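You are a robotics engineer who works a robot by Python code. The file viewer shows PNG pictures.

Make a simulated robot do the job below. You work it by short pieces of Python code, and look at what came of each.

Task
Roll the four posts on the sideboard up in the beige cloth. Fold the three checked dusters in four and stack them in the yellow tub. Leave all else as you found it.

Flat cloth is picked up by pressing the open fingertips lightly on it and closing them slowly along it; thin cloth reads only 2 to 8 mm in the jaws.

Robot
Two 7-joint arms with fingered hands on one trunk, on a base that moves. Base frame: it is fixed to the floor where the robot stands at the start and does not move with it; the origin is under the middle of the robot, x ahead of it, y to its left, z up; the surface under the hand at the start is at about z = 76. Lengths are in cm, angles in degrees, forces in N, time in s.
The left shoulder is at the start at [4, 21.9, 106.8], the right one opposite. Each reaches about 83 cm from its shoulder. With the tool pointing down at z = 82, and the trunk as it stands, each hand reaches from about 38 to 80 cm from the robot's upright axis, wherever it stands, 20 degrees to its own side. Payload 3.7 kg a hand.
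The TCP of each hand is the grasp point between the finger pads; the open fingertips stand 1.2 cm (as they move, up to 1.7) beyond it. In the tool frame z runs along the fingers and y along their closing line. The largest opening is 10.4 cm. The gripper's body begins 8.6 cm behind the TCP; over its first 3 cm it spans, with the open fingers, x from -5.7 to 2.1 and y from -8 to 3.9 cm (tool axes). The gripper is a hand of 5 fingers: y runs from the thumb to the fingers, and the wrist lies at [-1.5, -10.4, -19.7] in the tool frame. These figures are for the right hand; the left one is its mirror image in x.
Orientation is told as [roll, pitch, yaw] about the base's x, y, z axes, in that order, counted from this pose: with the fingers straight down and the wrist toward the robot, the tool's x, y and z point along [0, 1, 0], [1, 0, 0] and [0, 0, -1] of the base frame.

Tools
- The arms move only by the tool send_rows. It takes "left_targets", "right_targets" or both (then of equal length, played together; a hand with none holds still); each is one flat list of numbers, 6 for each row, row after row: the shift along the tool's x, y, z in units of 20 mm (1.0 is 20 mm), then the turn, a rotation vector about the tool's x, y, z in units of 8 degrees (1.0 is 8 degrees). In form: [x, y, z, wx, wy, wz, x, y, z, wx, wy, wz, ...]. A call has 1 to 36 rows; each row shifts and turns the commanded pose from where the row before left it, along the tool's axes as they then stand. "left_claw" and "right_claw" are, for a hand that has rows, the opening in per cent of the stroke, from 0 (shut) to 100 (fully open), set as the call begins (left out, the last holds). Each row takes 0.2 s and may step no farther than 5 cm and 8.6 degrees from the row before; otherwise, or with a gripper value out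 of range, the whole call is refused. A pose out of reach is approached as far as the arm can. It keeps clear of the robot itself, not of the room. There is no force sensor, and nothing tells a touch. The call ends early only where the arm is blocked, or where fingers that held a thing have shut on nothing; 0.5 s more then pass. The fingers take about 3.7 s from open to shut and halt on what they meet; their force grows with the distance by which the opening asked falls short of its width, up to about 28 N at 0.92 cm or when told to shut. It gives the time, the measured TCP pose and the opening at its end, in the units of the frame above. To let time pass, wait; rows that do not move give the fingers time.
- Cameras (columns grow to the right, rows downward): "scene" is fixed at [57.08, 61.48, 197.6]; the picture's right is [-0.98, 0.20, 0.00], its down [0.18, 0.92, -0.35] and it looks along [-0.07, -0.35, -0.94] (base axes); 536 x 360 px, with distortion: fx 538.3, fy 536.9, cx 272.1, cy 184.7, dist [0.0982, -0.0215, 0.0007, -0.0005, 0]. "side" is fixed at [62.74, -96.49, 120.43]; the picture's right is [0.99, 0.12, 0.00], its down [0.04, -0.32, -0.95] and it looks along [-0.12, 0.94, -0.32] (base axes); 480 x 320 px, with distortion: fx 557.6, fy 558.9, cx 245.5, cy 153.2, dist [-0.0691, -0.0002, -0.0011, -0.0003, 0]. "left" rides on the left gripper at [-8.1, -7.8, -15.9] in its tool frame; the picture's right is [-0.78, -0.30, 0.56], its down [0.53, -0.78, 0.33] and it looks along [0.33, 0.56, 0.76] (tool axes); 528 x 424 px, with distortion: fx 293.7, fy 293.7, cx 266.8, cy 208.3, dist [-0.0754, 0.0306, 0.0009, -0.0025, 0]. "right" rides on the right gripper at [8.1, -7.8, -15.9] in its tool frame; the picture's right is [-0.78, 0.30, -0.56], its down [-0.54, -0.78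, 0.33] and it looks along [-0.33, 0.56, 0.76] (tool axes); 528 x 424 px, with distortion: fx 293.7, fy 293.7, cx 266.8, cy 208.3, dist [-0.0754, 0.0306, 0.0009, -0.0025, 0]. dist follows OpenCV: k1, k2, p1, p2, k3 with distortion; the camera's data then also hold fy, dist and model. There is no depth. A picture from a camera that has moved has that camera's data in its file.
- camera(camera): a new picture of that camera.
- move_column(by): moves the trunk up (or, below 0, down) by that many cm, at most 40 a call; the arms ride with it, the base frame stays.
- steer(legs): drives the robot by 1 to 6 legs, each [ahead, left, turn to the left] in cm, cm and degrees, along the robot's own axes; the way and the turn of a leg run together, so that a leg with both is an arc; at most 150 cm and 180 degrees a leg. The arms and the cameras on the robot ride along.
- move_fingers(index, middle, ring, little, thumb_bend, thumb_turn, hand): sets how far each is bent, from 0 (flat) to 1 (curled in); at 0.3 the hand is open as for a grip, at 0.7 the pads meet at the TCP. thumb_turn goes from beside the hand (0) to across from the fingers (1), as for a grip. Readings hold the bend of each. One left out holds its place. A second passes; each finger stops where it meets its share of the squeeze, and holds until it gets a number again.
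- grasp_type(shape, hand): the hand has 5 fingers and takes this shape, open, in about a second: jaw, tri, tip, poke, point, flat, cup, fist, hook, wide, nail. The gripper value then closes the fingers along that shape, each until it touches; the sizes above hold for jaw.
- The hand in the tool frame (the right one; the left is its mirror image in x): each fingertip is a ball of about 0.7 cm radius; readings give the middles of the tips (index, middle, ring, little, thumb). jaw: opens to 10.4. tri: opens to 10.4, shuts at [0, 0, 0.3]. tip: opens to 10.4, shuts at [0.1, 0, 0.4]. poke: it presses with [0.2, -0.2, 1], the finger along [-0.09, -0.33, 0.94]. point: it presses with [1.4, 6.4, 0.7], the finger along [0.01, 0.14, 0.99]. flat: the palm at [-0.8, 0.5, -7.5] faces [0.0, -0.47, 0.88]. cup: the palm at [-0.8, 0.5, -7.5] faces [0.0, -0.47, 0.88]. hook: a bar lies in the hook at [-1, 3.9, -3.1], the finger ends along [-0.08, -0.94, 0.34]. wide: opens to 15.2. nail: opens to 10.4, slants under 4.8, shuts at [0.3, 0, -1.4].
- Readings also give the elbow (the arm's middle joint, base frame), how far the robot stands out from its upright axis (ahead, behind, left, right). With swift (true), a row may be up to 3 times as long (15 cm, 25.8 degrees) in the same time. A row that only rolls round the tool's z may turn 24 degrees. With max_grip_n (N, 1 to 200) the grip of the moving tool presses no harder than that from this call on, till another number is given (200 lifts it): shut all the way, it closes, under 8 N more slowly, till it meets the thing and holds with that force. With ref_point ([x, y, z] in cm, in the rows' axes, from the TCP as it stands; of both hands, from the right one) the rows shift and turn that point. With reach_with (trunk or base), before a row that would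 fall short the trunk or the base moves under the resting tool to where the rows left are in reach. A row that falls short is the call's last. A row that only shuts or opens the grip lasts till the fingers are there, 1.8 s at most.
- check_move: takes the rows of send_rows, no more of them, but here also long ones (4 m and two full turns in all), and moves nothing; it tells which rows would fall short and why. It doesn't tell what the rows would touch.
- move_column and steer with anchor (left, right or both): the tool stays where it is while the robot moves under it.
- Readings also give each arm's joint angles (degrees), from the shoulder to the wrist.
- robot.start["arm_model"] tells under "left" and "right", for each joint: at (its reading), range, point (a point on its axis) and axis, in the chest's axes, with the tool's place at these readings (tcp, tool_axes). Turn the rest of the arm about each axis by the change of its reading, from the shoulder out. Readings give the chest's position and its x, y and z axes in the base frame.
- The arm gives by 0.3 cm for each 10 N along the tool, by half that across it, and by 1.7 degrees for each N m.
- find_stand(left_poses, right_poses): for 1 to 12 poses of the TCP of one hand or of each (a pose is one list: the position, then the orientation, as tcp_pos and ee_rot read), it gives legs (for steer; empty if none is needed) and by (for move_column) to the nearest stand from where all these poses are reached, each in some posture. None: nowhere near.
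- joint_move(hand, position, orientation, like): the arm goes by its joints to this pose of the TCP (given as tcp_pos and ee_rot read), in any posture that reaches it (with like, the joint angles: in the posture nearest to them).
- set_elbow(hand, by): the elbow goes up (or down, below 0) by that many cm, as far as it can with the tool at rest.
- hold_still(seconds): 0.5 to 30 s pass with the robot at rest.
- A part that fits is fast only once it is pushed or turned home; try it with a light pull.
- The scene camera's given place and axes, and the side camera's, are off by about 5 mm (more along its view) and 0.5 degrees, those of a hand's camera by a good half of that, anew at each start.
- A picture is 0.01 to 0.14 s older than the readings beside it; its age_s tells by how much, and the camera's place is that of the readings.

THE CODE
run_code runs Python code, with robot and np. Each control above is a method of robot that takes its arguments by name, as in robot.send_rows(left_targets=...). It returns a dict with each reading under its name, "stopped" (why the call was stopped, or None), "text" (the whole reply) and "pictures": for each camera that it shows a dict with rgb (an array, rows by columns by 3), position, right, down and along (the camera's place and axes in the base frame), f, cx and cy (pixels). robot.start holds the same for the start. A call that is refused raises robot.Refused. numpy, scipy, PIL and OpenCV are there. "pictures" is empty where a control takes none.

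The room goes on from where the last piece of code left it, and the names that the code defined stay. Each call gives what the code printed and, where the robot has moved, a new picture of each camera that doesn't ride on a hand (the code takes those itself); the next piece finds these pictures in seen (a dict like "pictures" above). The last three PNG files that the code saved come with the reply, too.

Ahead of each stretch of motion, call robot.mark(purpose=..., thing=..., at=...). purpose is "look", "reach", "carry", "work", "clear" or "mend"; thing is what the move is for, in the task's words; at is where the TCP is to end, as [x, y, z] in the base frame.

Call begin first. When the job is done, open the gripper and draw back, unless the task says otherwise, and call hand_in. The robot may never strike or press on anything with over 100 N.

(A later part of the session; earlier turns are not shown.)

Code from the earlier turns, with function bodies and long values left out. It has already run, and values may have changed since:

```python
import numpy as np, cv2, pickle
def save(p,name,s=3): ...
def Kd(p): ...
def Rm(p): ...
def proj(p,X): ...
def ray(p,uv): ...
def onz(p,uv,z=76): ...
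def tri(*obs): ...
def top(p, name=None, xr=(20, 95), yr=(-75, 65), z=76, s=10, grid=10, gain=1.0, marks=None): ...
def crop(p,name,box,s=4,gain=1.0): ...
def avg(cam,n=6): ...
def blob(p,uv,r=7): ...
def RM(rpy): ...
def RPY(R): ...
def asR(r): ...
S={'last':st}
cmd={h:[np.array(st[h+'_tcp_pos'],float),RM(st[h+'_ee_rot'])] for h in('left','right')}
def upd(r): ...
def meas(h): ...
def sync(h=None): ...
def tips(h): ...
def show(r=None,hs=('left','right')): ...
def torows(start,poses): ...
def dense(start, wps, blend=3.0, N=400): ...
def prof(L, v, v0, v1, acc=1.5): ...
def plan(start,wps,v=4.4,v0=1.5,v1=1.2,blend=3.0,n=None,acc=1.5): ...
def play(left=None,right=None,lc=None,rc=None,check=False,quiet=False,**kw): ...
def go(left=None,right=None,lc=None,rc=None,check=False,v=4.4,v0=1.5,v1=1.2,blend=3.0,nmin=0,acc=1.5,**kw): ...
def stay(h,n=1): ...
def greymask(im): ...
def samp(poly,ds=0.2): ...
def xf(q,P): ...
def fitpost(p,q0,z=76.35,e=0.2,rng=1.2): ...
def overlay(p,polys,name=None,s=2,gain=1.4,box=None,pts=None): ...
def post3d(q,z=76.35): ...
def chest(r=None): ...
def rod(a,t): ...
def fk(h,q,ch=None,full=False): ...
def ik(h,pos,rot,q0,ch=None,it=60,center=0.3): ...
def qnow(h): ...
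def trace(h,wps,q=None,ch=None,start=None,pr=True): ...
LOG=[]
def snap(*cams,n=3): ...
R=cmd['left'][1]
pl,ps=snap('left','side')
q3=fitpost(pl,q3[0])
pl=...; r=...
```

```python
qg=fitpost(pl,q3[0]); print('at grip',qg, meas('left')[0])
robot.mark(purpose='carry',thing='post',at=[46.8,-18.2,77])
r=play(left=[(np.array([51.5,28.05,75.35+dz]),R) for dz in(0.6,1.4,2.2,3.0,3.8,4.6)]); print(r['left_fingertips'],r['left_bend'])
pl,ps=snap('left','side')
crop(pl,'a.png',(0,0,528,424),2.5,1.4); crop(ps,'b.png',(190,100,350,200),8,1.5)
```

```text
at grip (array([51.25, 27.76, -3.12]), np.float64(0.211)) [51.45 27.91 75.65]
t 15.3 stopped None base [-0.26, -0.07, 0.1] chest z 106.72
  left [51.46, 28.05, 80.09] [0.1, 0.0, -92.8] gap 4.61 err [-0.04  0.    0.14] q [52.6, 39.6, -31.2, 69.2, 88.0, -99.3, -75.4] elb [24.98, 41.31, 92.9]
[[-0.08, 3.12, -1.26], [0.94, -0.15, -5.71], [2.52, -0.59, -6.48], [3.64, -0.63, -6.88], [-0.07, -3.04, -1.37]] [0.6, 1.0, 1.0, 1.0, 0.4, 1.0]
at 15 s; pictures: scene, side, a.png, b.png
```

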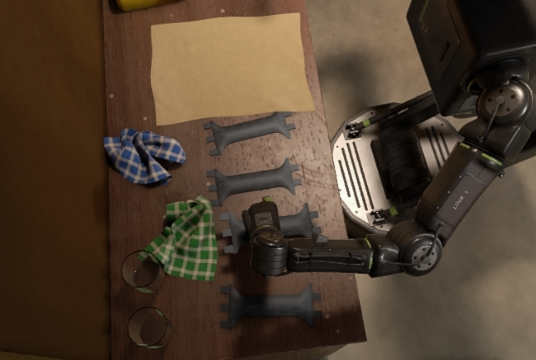

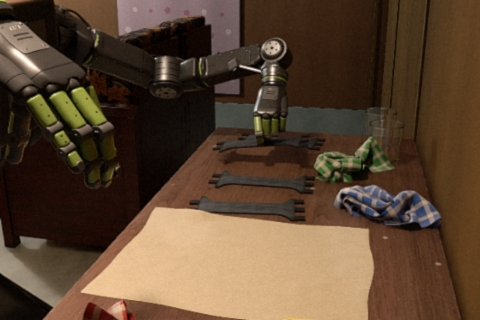

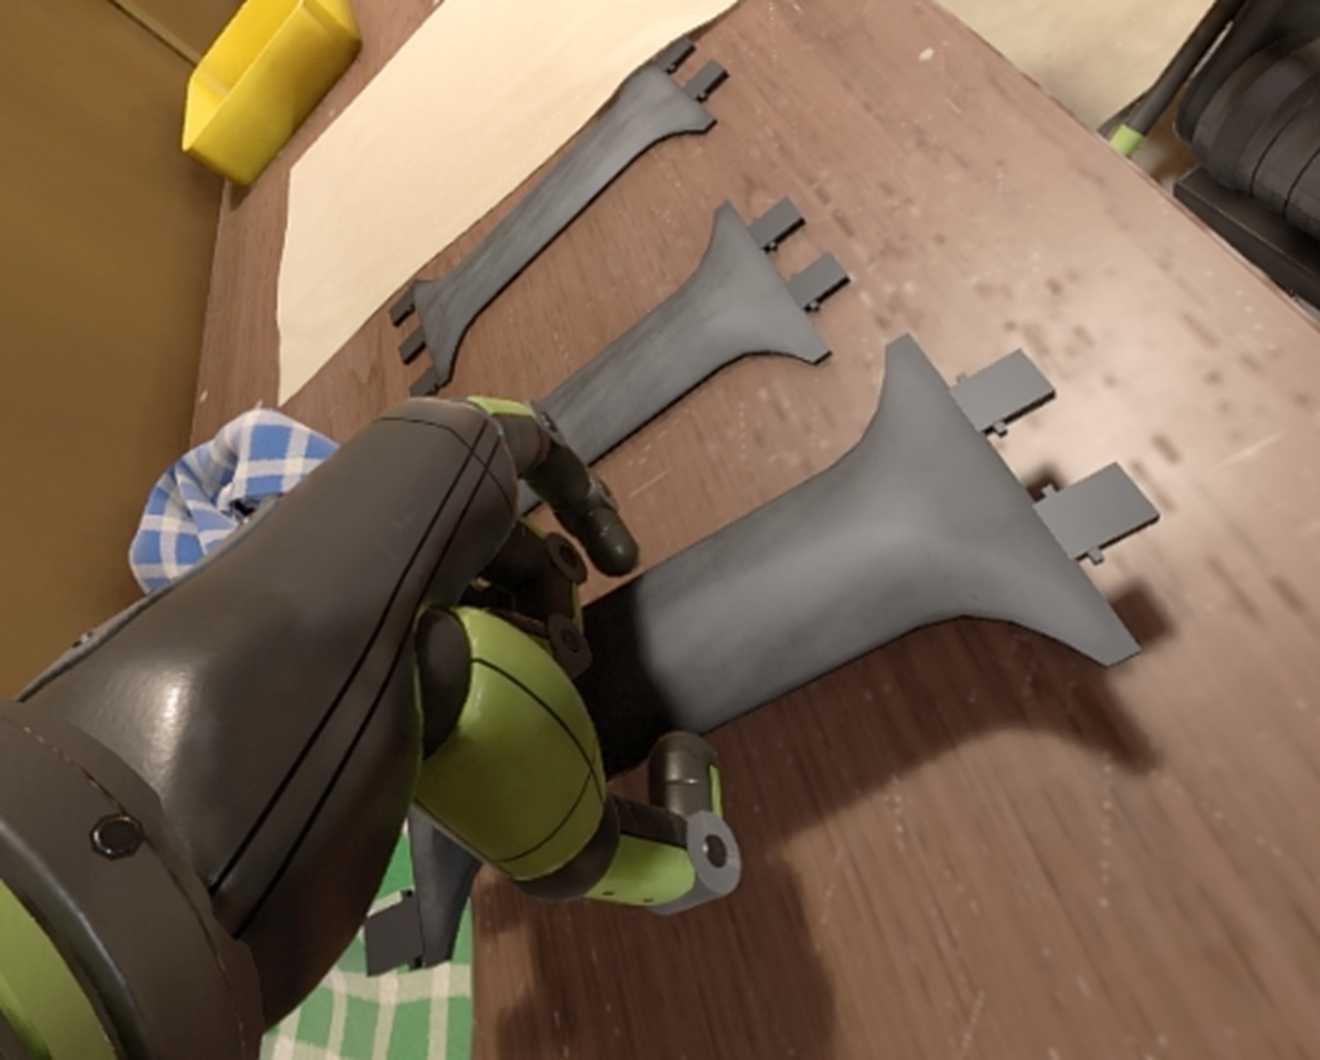

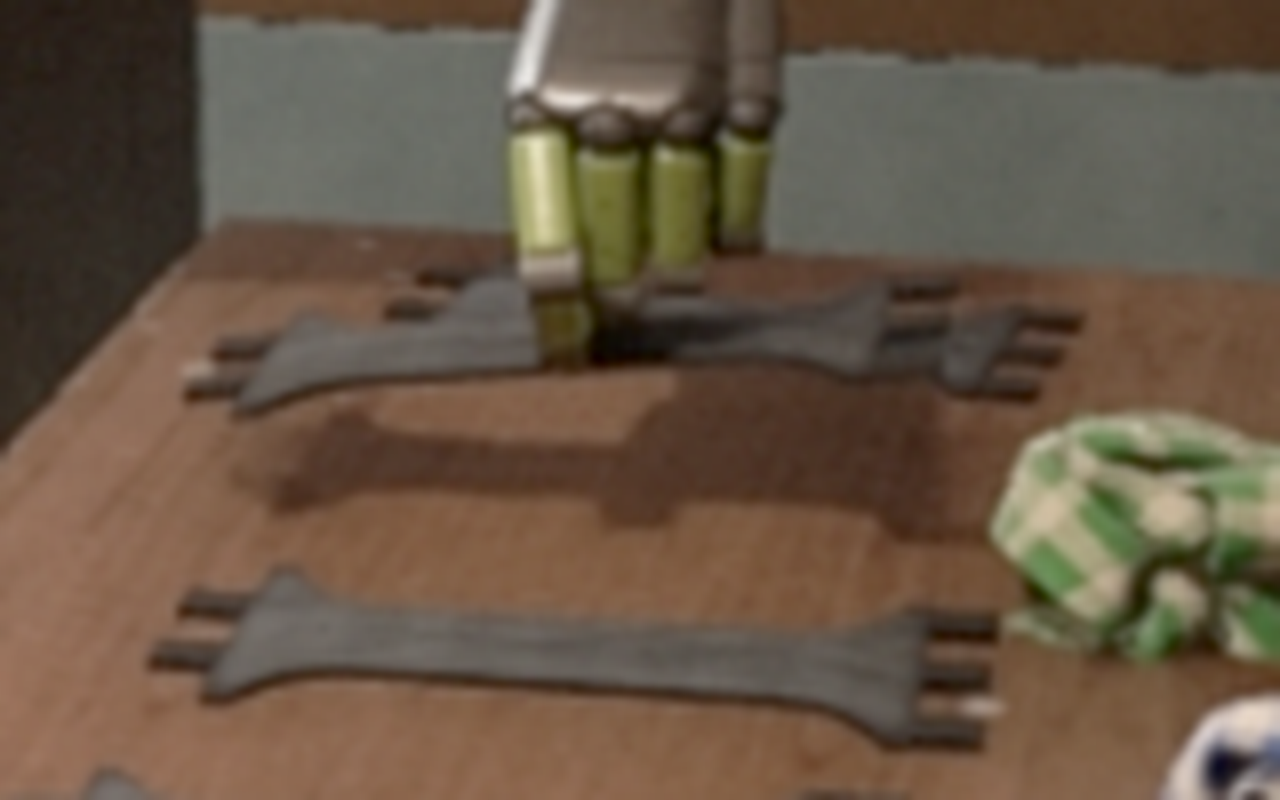

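```python
w=[([49.5,8,83],[0,0,-55]),([46.9,-18.0,81],[0,0,-4.8])]
go(left=w,check=True)
r=go(left=w,v=3.4,v0=0.8,v1=0.8,acc=0.7,blend=6)
pl,ps,pc=snap('left','side','scene')
crop(pl,'a.png',(0,0,528,424),2.5,1.0); crop(ps,'b.png',(60,170,400,320),4,1.3)
top(pl,'c.png',xr=(25,80),yr=(-42,10),s=18,z=76.3,grid=5)
```

```text
every row is in reach
left fingertips at the last pose, as now bent (base frame): [[49.9, -18.4, 82.4], [46.7, -17.1, 86.8], [46.4, -15.5, 87.5], [46.5, -14.3, 88.0], [43.7, -17.9, 82.5]]
t 19.6 stopped None base [-0.26, -0.07, 0.1] chest z 106.75
  left [46.82, -18.14, 81.09] [-0.1, -0.3, -4.9] gap 4.61 err [-0.08 -0.14  0.09] q [64.3, -13.3, -73.4, 78.7, 23.3, -95.5, 72.4] elb [31.68, 12.79, 94.1]
at 20 s; pictures: scene, side, a.png, b.png, c.png
```

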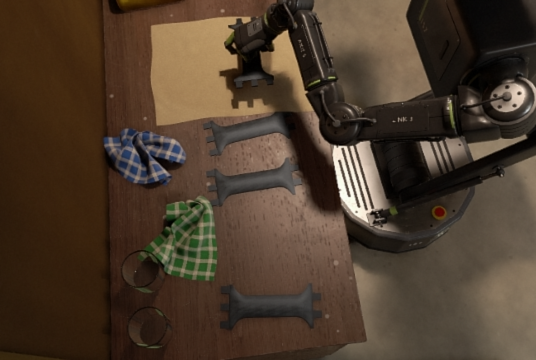

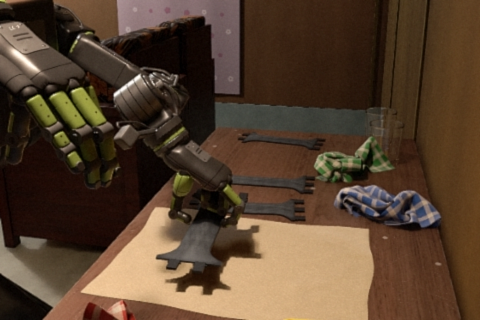

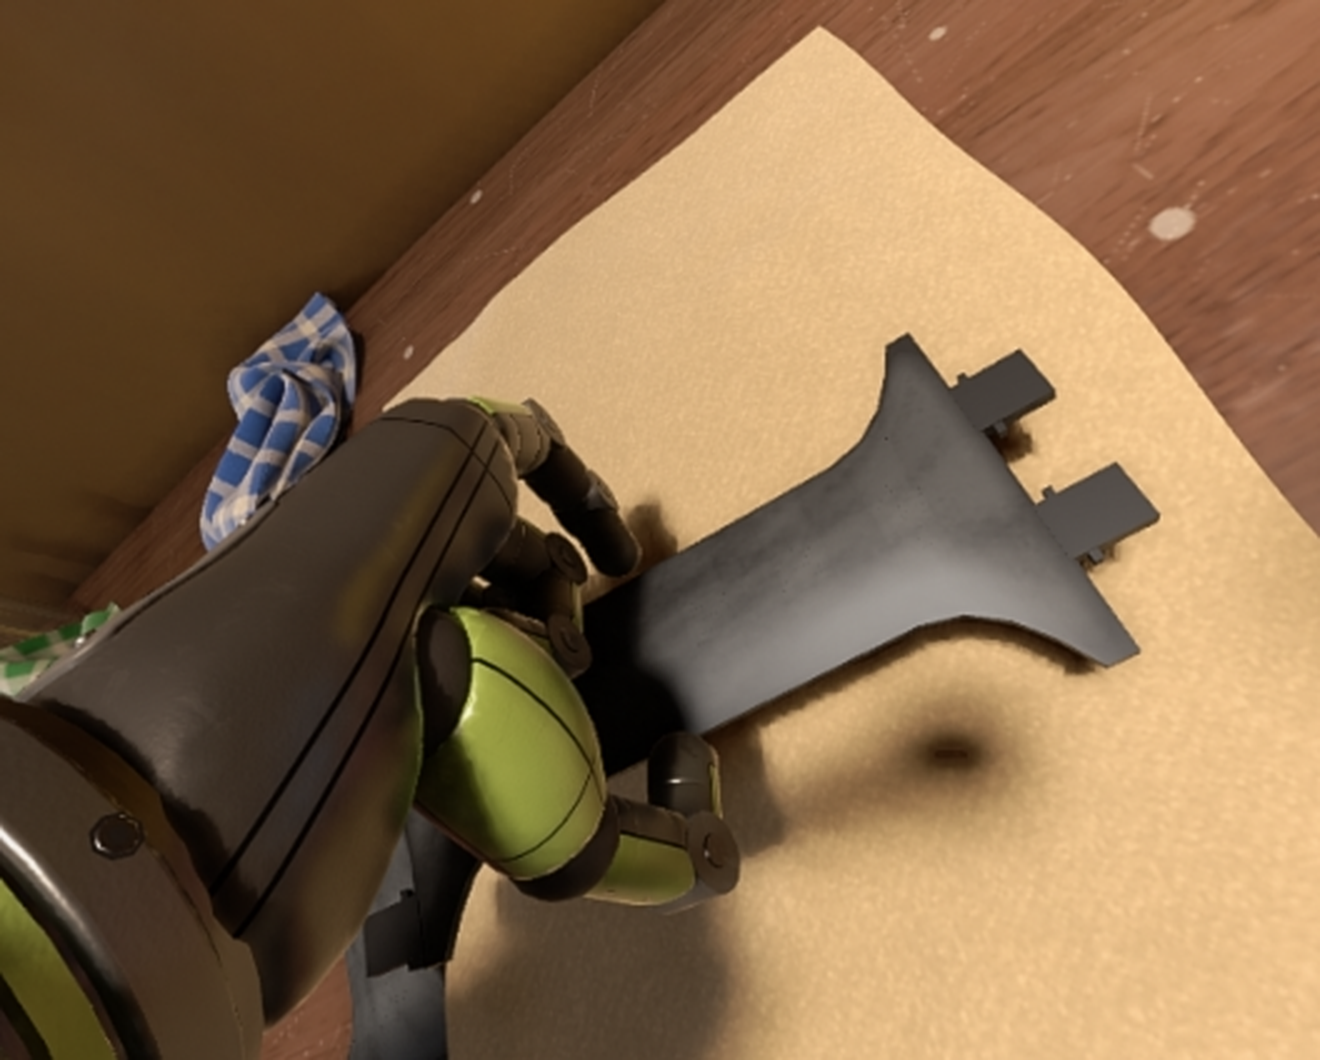

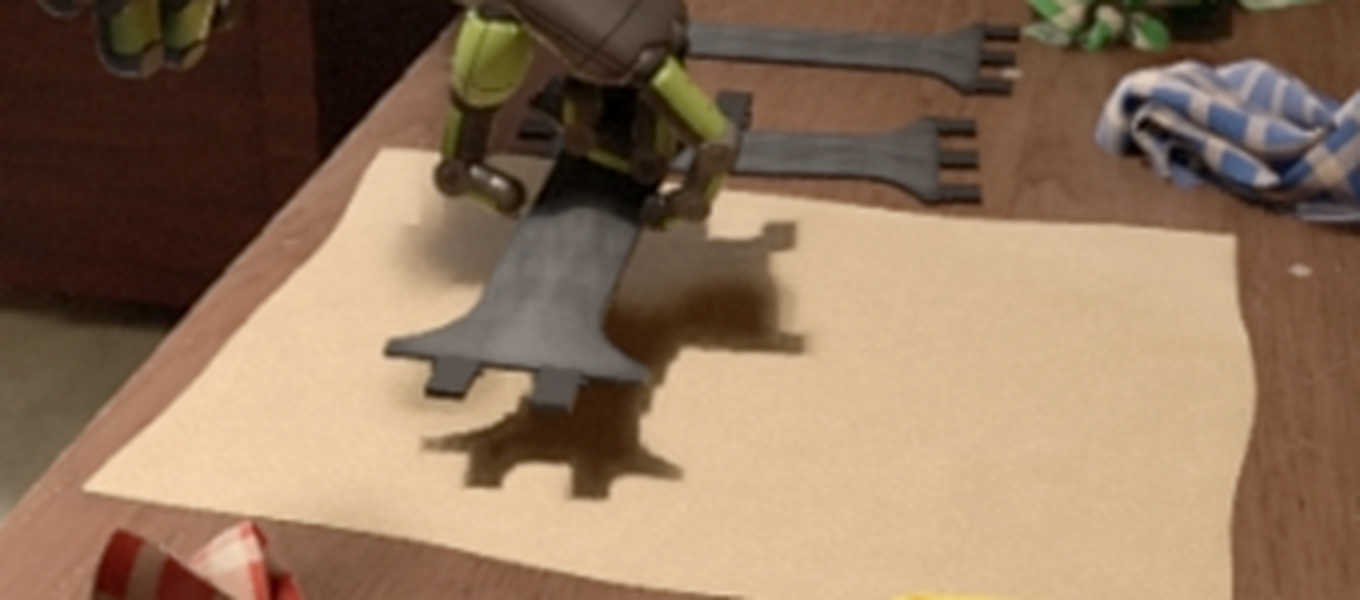

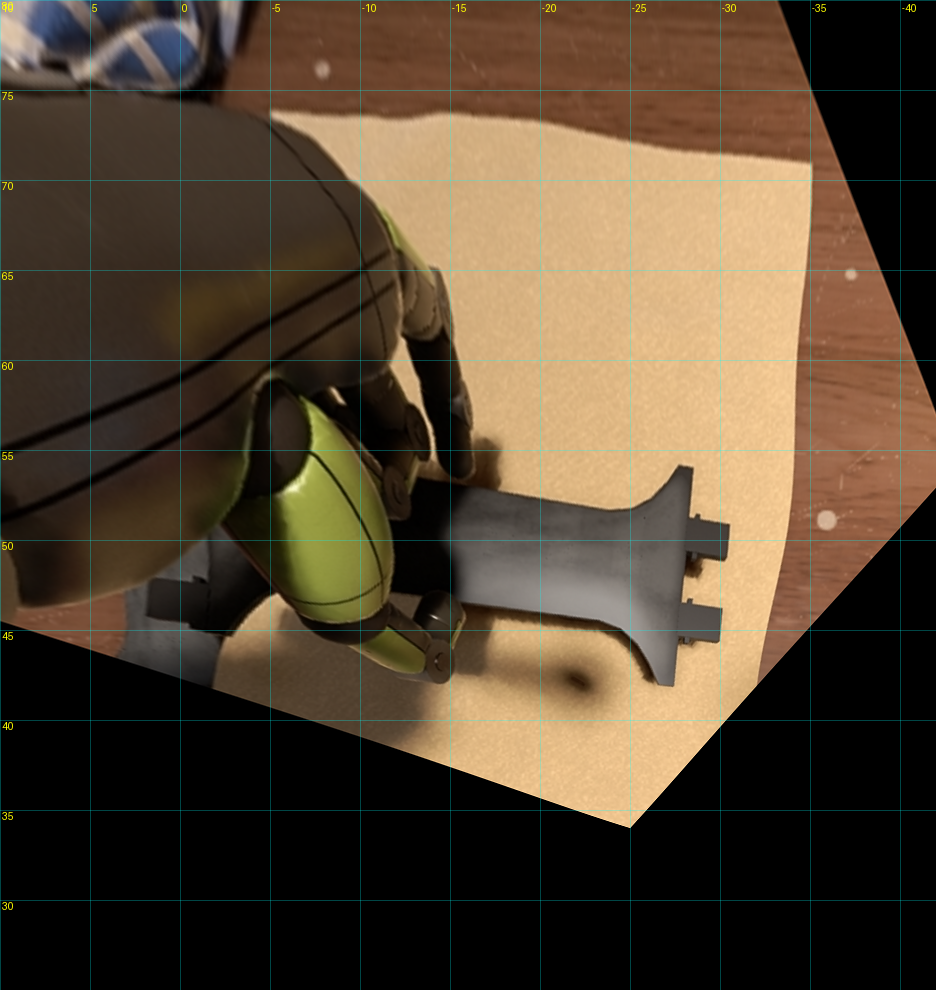

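```python
TY=-4.8
r=go(left=[([46.9,-17.7,76.15],[0,0,TY])],v=1.6,v0=1,v1=0.4,acc=0.5)
pl=snap('left'); print('post',fitpost(pl,[46.8,-18,85],z=76.8))
R=cmd['left'][1]
robot.mark(purpose='clear',thing='post',at=[46.9,-17.7,81])
r=play(left=[(np.array([46.9,-17.7,76.3]),R),(np.array([46.9,-17.7,76.6]),R),(np.array([46.9,-17.7,77.4]),R),(np.array([46.9,-17.7,79]),R)],lc=53)
pl,ps,pc=snap('left','side','scene')
crop(pl,'a.png',(0,0,528,424),2.5,1.0); crop(ps,'b.png',(60,170,400,320),4,1.3)
print(fitpost(pl,[46.8,-18,85],z=76.6),fitpost(pc,[46.8,-18,85],z=76.6))
```

```text
t 21.0 stopped None base [-0.26, -0.07, 0.1] chest z 106.71
  left [46.87, -17.8, 76.18] [0.0, -0.3, -4.9] gap 4.61 err [-0.03 -0.1   0.03] q [67.8, -10.8, -85.7, 76.6, 30.0, -86.8, 81.3] elb [32.6, 14.02, 95.29]
post (array([ 46.9 , -17.96,  84.69]), np.float64(0.214))
t 22.3 stopped None base [-0.26, -0.07, 0.1] chest z 106.73
  left [46.85, -17.77, 79.03] [0.0, -0.3, -4.9] gap 5.47 err [-0.05 -0.07  0.03] q [73.2, -10.6, -86.7, 78.4, 35.5, -88.0, 82.9] elb [33.49, 14.09, 98.01]
(array([ 46.88, -18.  ,  85.54]), np.float64(0.213)) (array([ 46.68, -18.38,  89.05]), np.float64(0.074))
at 22 s; pictures: scene, side, a.png, b.png
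```

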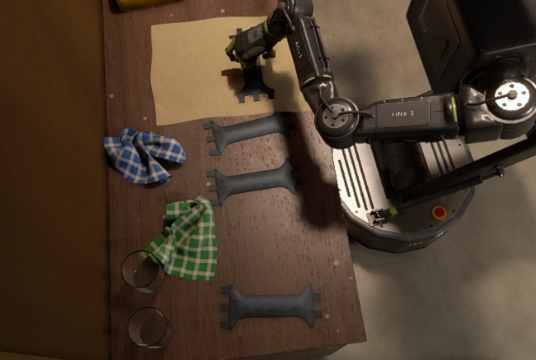

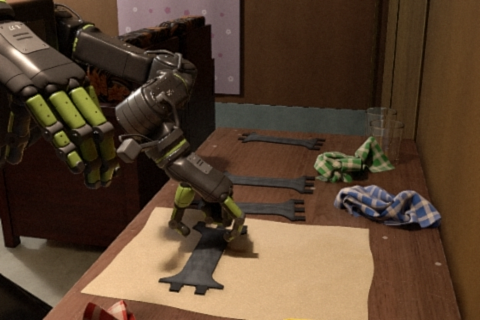

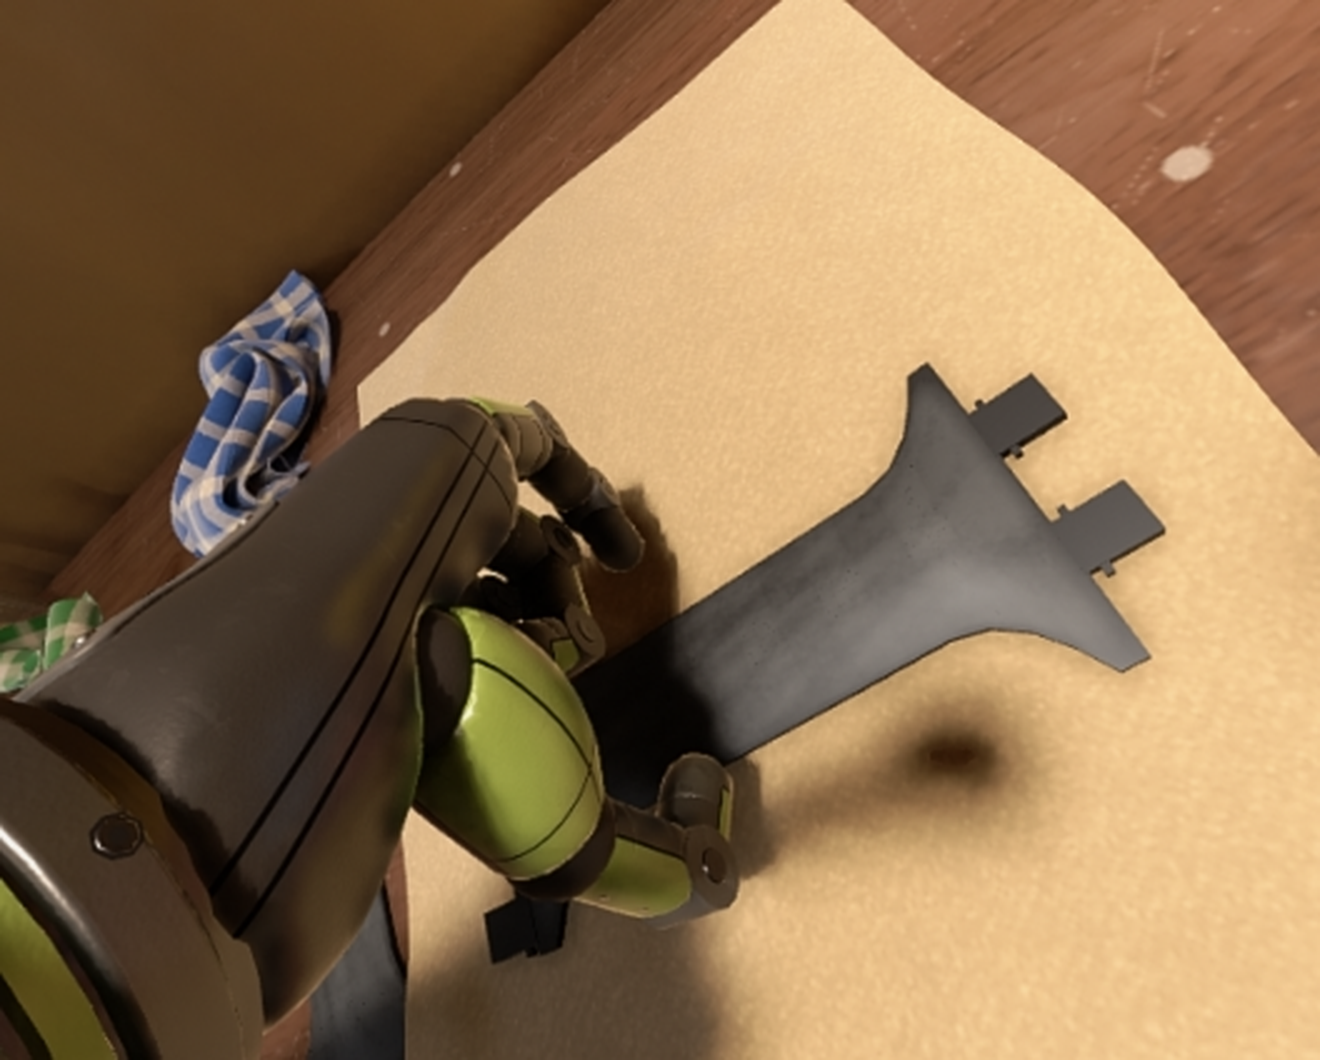

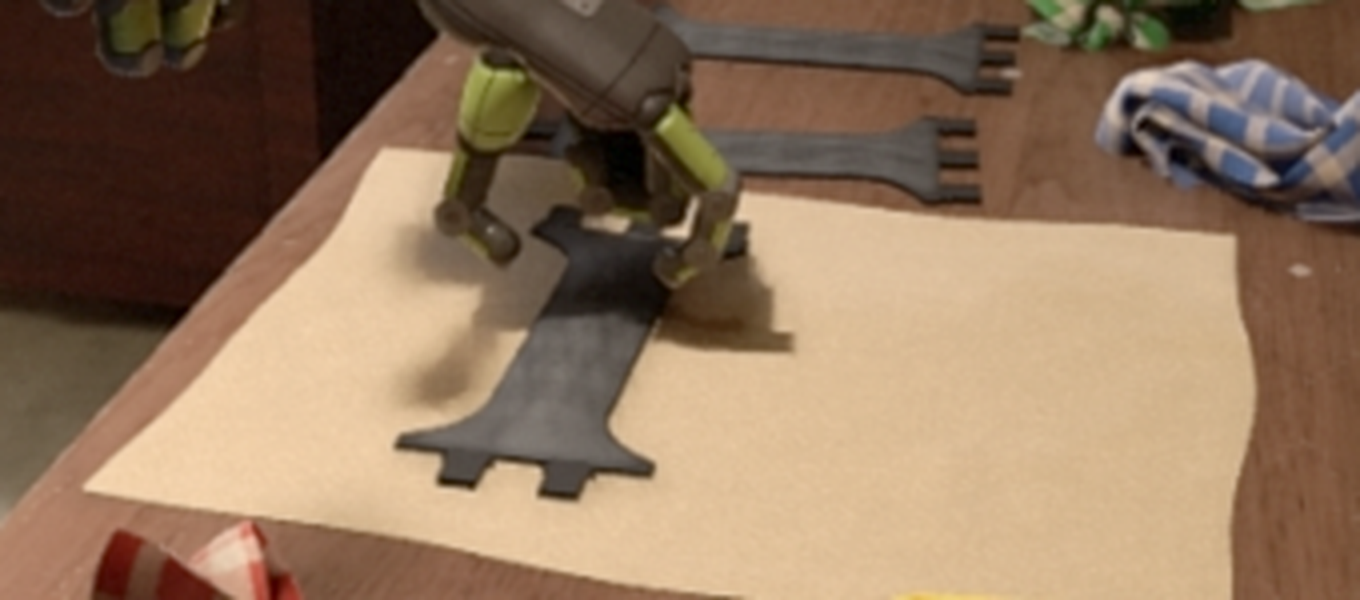

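```python
Lv=[p for c,p,r in LOG if c=='left']
print([fitpost(Lv[i],(52.6,14.4,-2.7)) for i in(1,2)],[fitpost(Lv[i],(50.8,0.5,2.8)) for i in(1,2)])
def hover(q,dyaw=-89.7,via=None,z=79):
    robot.mark(purpose='reach',thing='post',at=[q[0],q[1],75.4])
    w=(via or [])+[([q[0],q[1],z],[0,0,q[2]+dyaw])]
    r=go(left=w,v1=1.0,blend=5,lc=53)
    pl=snap('left'); f=fitpost(pl,q); print('fit',f)
    overlay(pl,[post3d(f[0])],'a.png',2.5,pts=tips('left')[[0,4]])
    return f[0]
q2=hover((52.7,14.4,-2.7),via=[([48,-10,82.5],[0,0,-25]),([52,10,82],[0,0,-85])])
```

```text
[(array([52.81, 14.35, -2.8 ]), np.float64(0.181)), (array([52.76, 14.49, -2.89]), np.float64(0.194))] [(array([51.09,  0.39,  2.  ]), np.float64(0.258)), (array([51.  ,  0.54,  1.6 ]), np.float64(0.264))]
t 25.7 stopped None base [-0.26, -0.07, 0.1] chest z 106.71
  left [52.68, 14.26, 79.13] [-0.1, -0.1, -92.3] gap 5.47 err [-0.02 -0.14  0.13] q [72.0, 37.4, -73.9, 73.8, 107.6, -71.9, -63.2] elb [29.19, 39.7, 99.11]
fit (array([52.88, 14.22, -2.79]), np.float64(0.208))
at 26 s; pictures: scene, side, a.png
```

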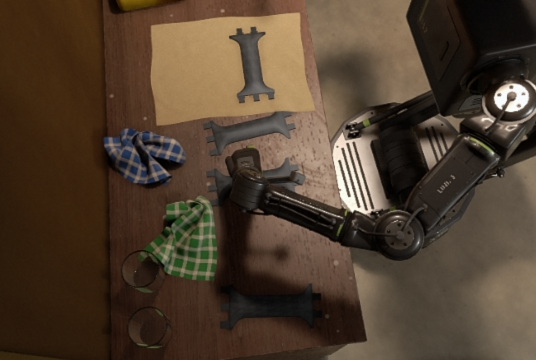

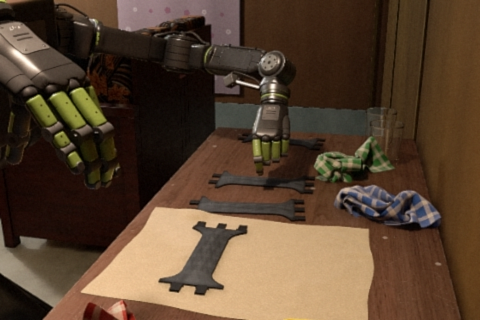

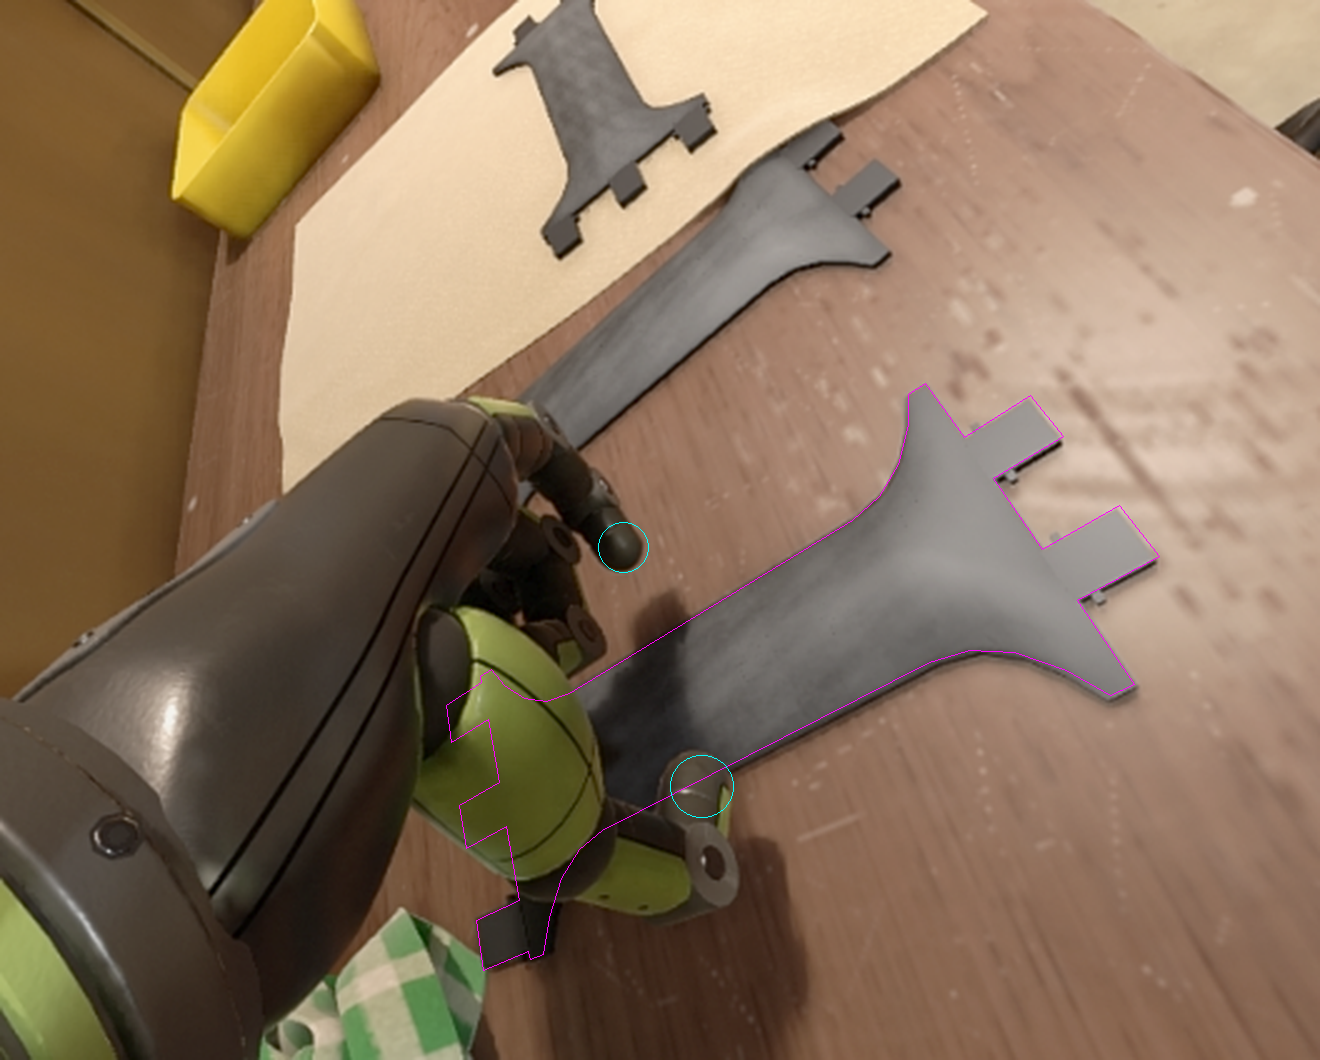

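```python
def pickpost(q,dyaw=-89.7,along=0.0,z1=75.55,lift=None):
    e=meas('left')[0]-cmd['left'][0]
    R=RM([0,0,q[2]+dyaw]); a=np.radians(q[2])
    xy=np.array(q[:2])+along*np.array([np.cos(a),np.sin(a)])-0.08*R[:2,1]-e[:2]
    r=play(left=[(np.r_[xy,z],R) for z in(77.8,76.8,76.1,z1+0.15,z1)])
    zc=r['left_tcp_pos'][2]; pre=zc-z1-e[2]; print('preload',pre,r['left_fingertips'][0],r['left_fingertips'][4])
    if zc>76.35 or pre<0.1: print('check');return False
    r=play(left=[(np.r_[xy,zc-e[2]-0.52],R)]*2,lc=0,max_grip_n=5)
    if not 4.2<r['left_finger_gap']<5.3: print('no hold');return False
    pl=snap('left'); f=fitpost(pl,q)[0]; p,Rm_=meas('left'); 
    S['rel']=((np.r_[f[:2],0]-p*[1,1,0])@Rm_)[:2],f[2]-r['left_ee_rot'][2]; print('in hand',S['rel'],'z',p[2])
    robot.mark(purpose='carry',thing='post',at=[46.9,-17.9,77])
    p0=cmd['left'][0]
    r=play(left=[(p0+d,R) for d in (lift or [np.array([0,0,dz]) for dz in(0.6,1.4,2.2,3.0,3.8)])])
    return 4.2<r['left_finger_gap']<5.3
def overstack(z=80.5,via=None,yaw=85.3,xy=(46.88,-18.0)):
    rel,dy=S['rel']; ty=(yaw-dy+90)%180-90; R=RM([0,0,ty])
    p=np.r_[np.array(xy)-R[:2,:2]@rel+[0.04,0.1],z]
    r=go(left=(via or [])+[(p,R)],v=3.4,v0=0.8,v1=0.8,acc=0.7,blend=6)
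    pl,ps=snap('left','side')
    crop(pl,'a.png',(0,0,528,424),2.5,1.0); crop(ps,'b.png',(60,170,400,320),4,1.3)
if pickpost(q2): overstack(via=[([50,0,82.5],[0,0,-55])])
```

```text
t 27.1 stopped None base [-0.26, -0.07, 0.1] chest z 106.7
  left [52.9, 14.31, 76.1] [0.1, -0.1, -92.6] gap 5.45 err [-0.   -0.13  0.55] q [68.9, 36.0, -73.8, 70.8, 106.6, -70.3, -66.7] elb [29.17, 39.01, 97.7]
preload 0.4199999999999733 [0.0, 3.4, -0.88] [-0.15, -3.45, -1.02]
t 28.4 stopped None base [-0.26, -0.07, 0.1] chest z 106.72
  left [52.88, 14.35, 75.7] [0.0, -0.1, -92.7] gap 4.92 err [-0.02 -0.09  0.25] q [68.6, 36.0, -73.9, 70.6, 106.6, -70.1, -67.0] elb [29.22, 39.0, 97.49]
in hand (array([-0.05145423,  0.18262629]), np.float64(89.94)) z 75.7
t 29.9 stopped None base [-0.26, -0.07, 0.1] chest z 106.74
  left [52.85, 14.37, 79.44] [0.0, 0.0, -92.7] gap 4.49 err [-0.05 -0.07  0.19] q [72.4, 37.3, -74.0, 73.3, 107.9, -72.3, -63.8] elb [29.3, 39.61, 99.31]
t 34.2 stopped None base [-0.26, -0.07, 0.1] chest z 106.68
  left [46.66, -17.94, 80.59] [-0.1, -0.2, -4.7] gap 4.49 err [-0.08 -0.11  0.09] q [76.7, -10.8, -87.6, 79.2, 39.2, -88.5, 84.5] elb [33.99, 13.99, 99.7]
at 34 s; pictures: scene, side, a.png, b.png
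```

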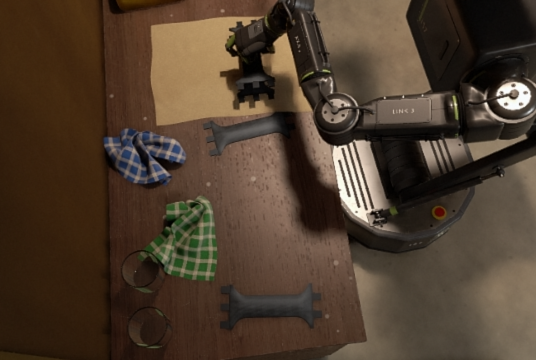

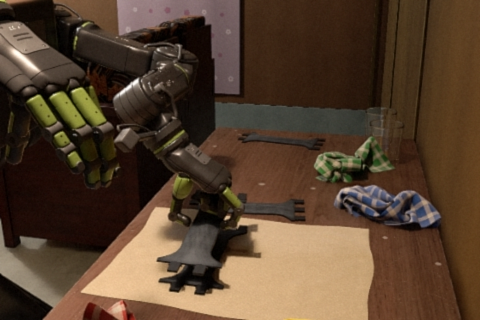

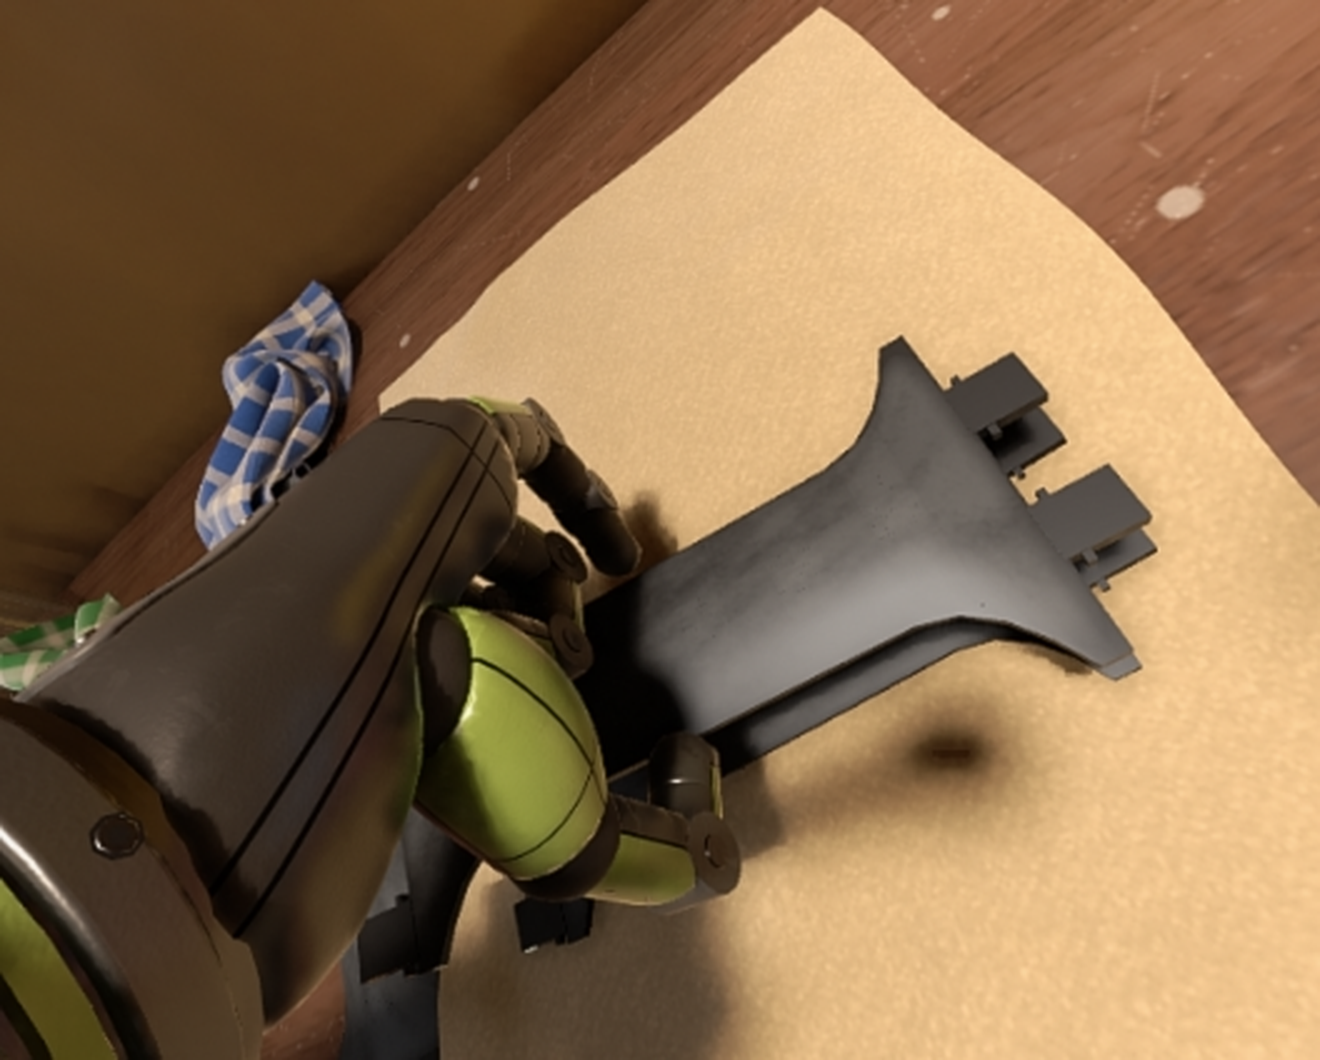

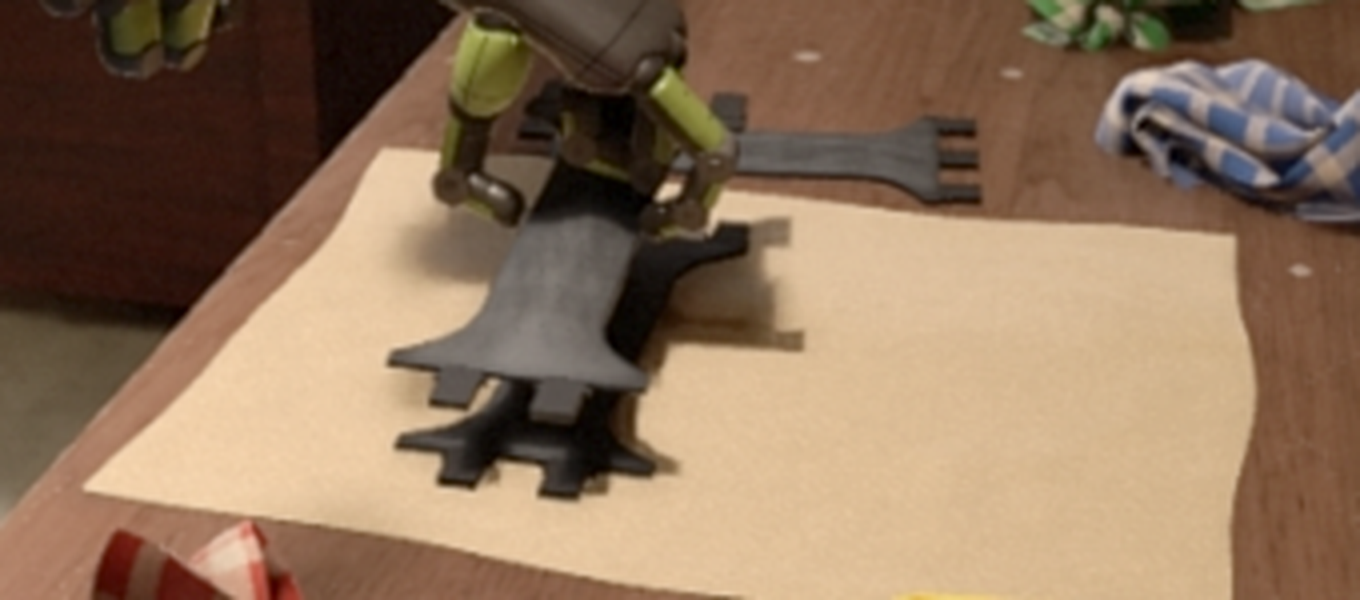

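```python
def setpost(z,x=46.9,y=-17.85):
    R=cmd['left'][1]
    r=go(left=[([x,y,z],R)],v=1.6,v0=1,v1=0.4,acc=0.5)
    robot.mark(purpose='clear',thing='post',at=[x,y,z+3])
    r=play(left=[(np.array([x,y,z+d]),R) for d in(0.15,0.45,1.25,2.8)],lc=53)
    pl,ps=snap('left','side')
    crop(pl,'b.png',(130,80,528,424),2.5,1.2); crop(ps,'c.png',(120,190,280,310),6,1.5)
setpost(76.5)
q1=hover((51.05,0.4,2.0),via=[([48.5,-10,82],[0,0,-35])])
```

```text
t 35.5 stopped None base [-0.26, -0.07, 0.1] chest z 106.68
  left [46.83, -17.9, 76.59] [0.0, -0.1, -4.7] gap 4.58 err [-0.07 -0.05  0.09] q [72.7, -11.0, -90.4, 76.5, 35.8, -84.9, 85.2] elb [33.41, 13.89, 97.6]
t 36.8 stopped None base [-0.26, -0.07, 0.1] chest z 106.66
  left [46.8, -17.93, 79.35] [0.0, -0.1, -4.7] gap 5.5 err [-0.1  -0.08  0.05] q [75.8, -10.9, -88.8, 78.1, 38.6, -87.0, 84.7] elb [33.79, 13.91, 99.19]
t 39.9 stopped None base [-0.26, -0.07, 0.1] chest z 106.8
  left [50.98, 0.35, 79.14] [0.0, 0.2, -87.9] gap 5.5 err [-0.07 -0.05  0.14] q [74.6, 24.2, -80.2, 78.4, 98.8, -60.8, -41.0] elb [32.8, 33.09, 99.29]
fit (array([51.23,  0.33,  2.16]), np.float64(0.186))
at 40 s; pictures: scene, side, b.png, c.png, a.png
```

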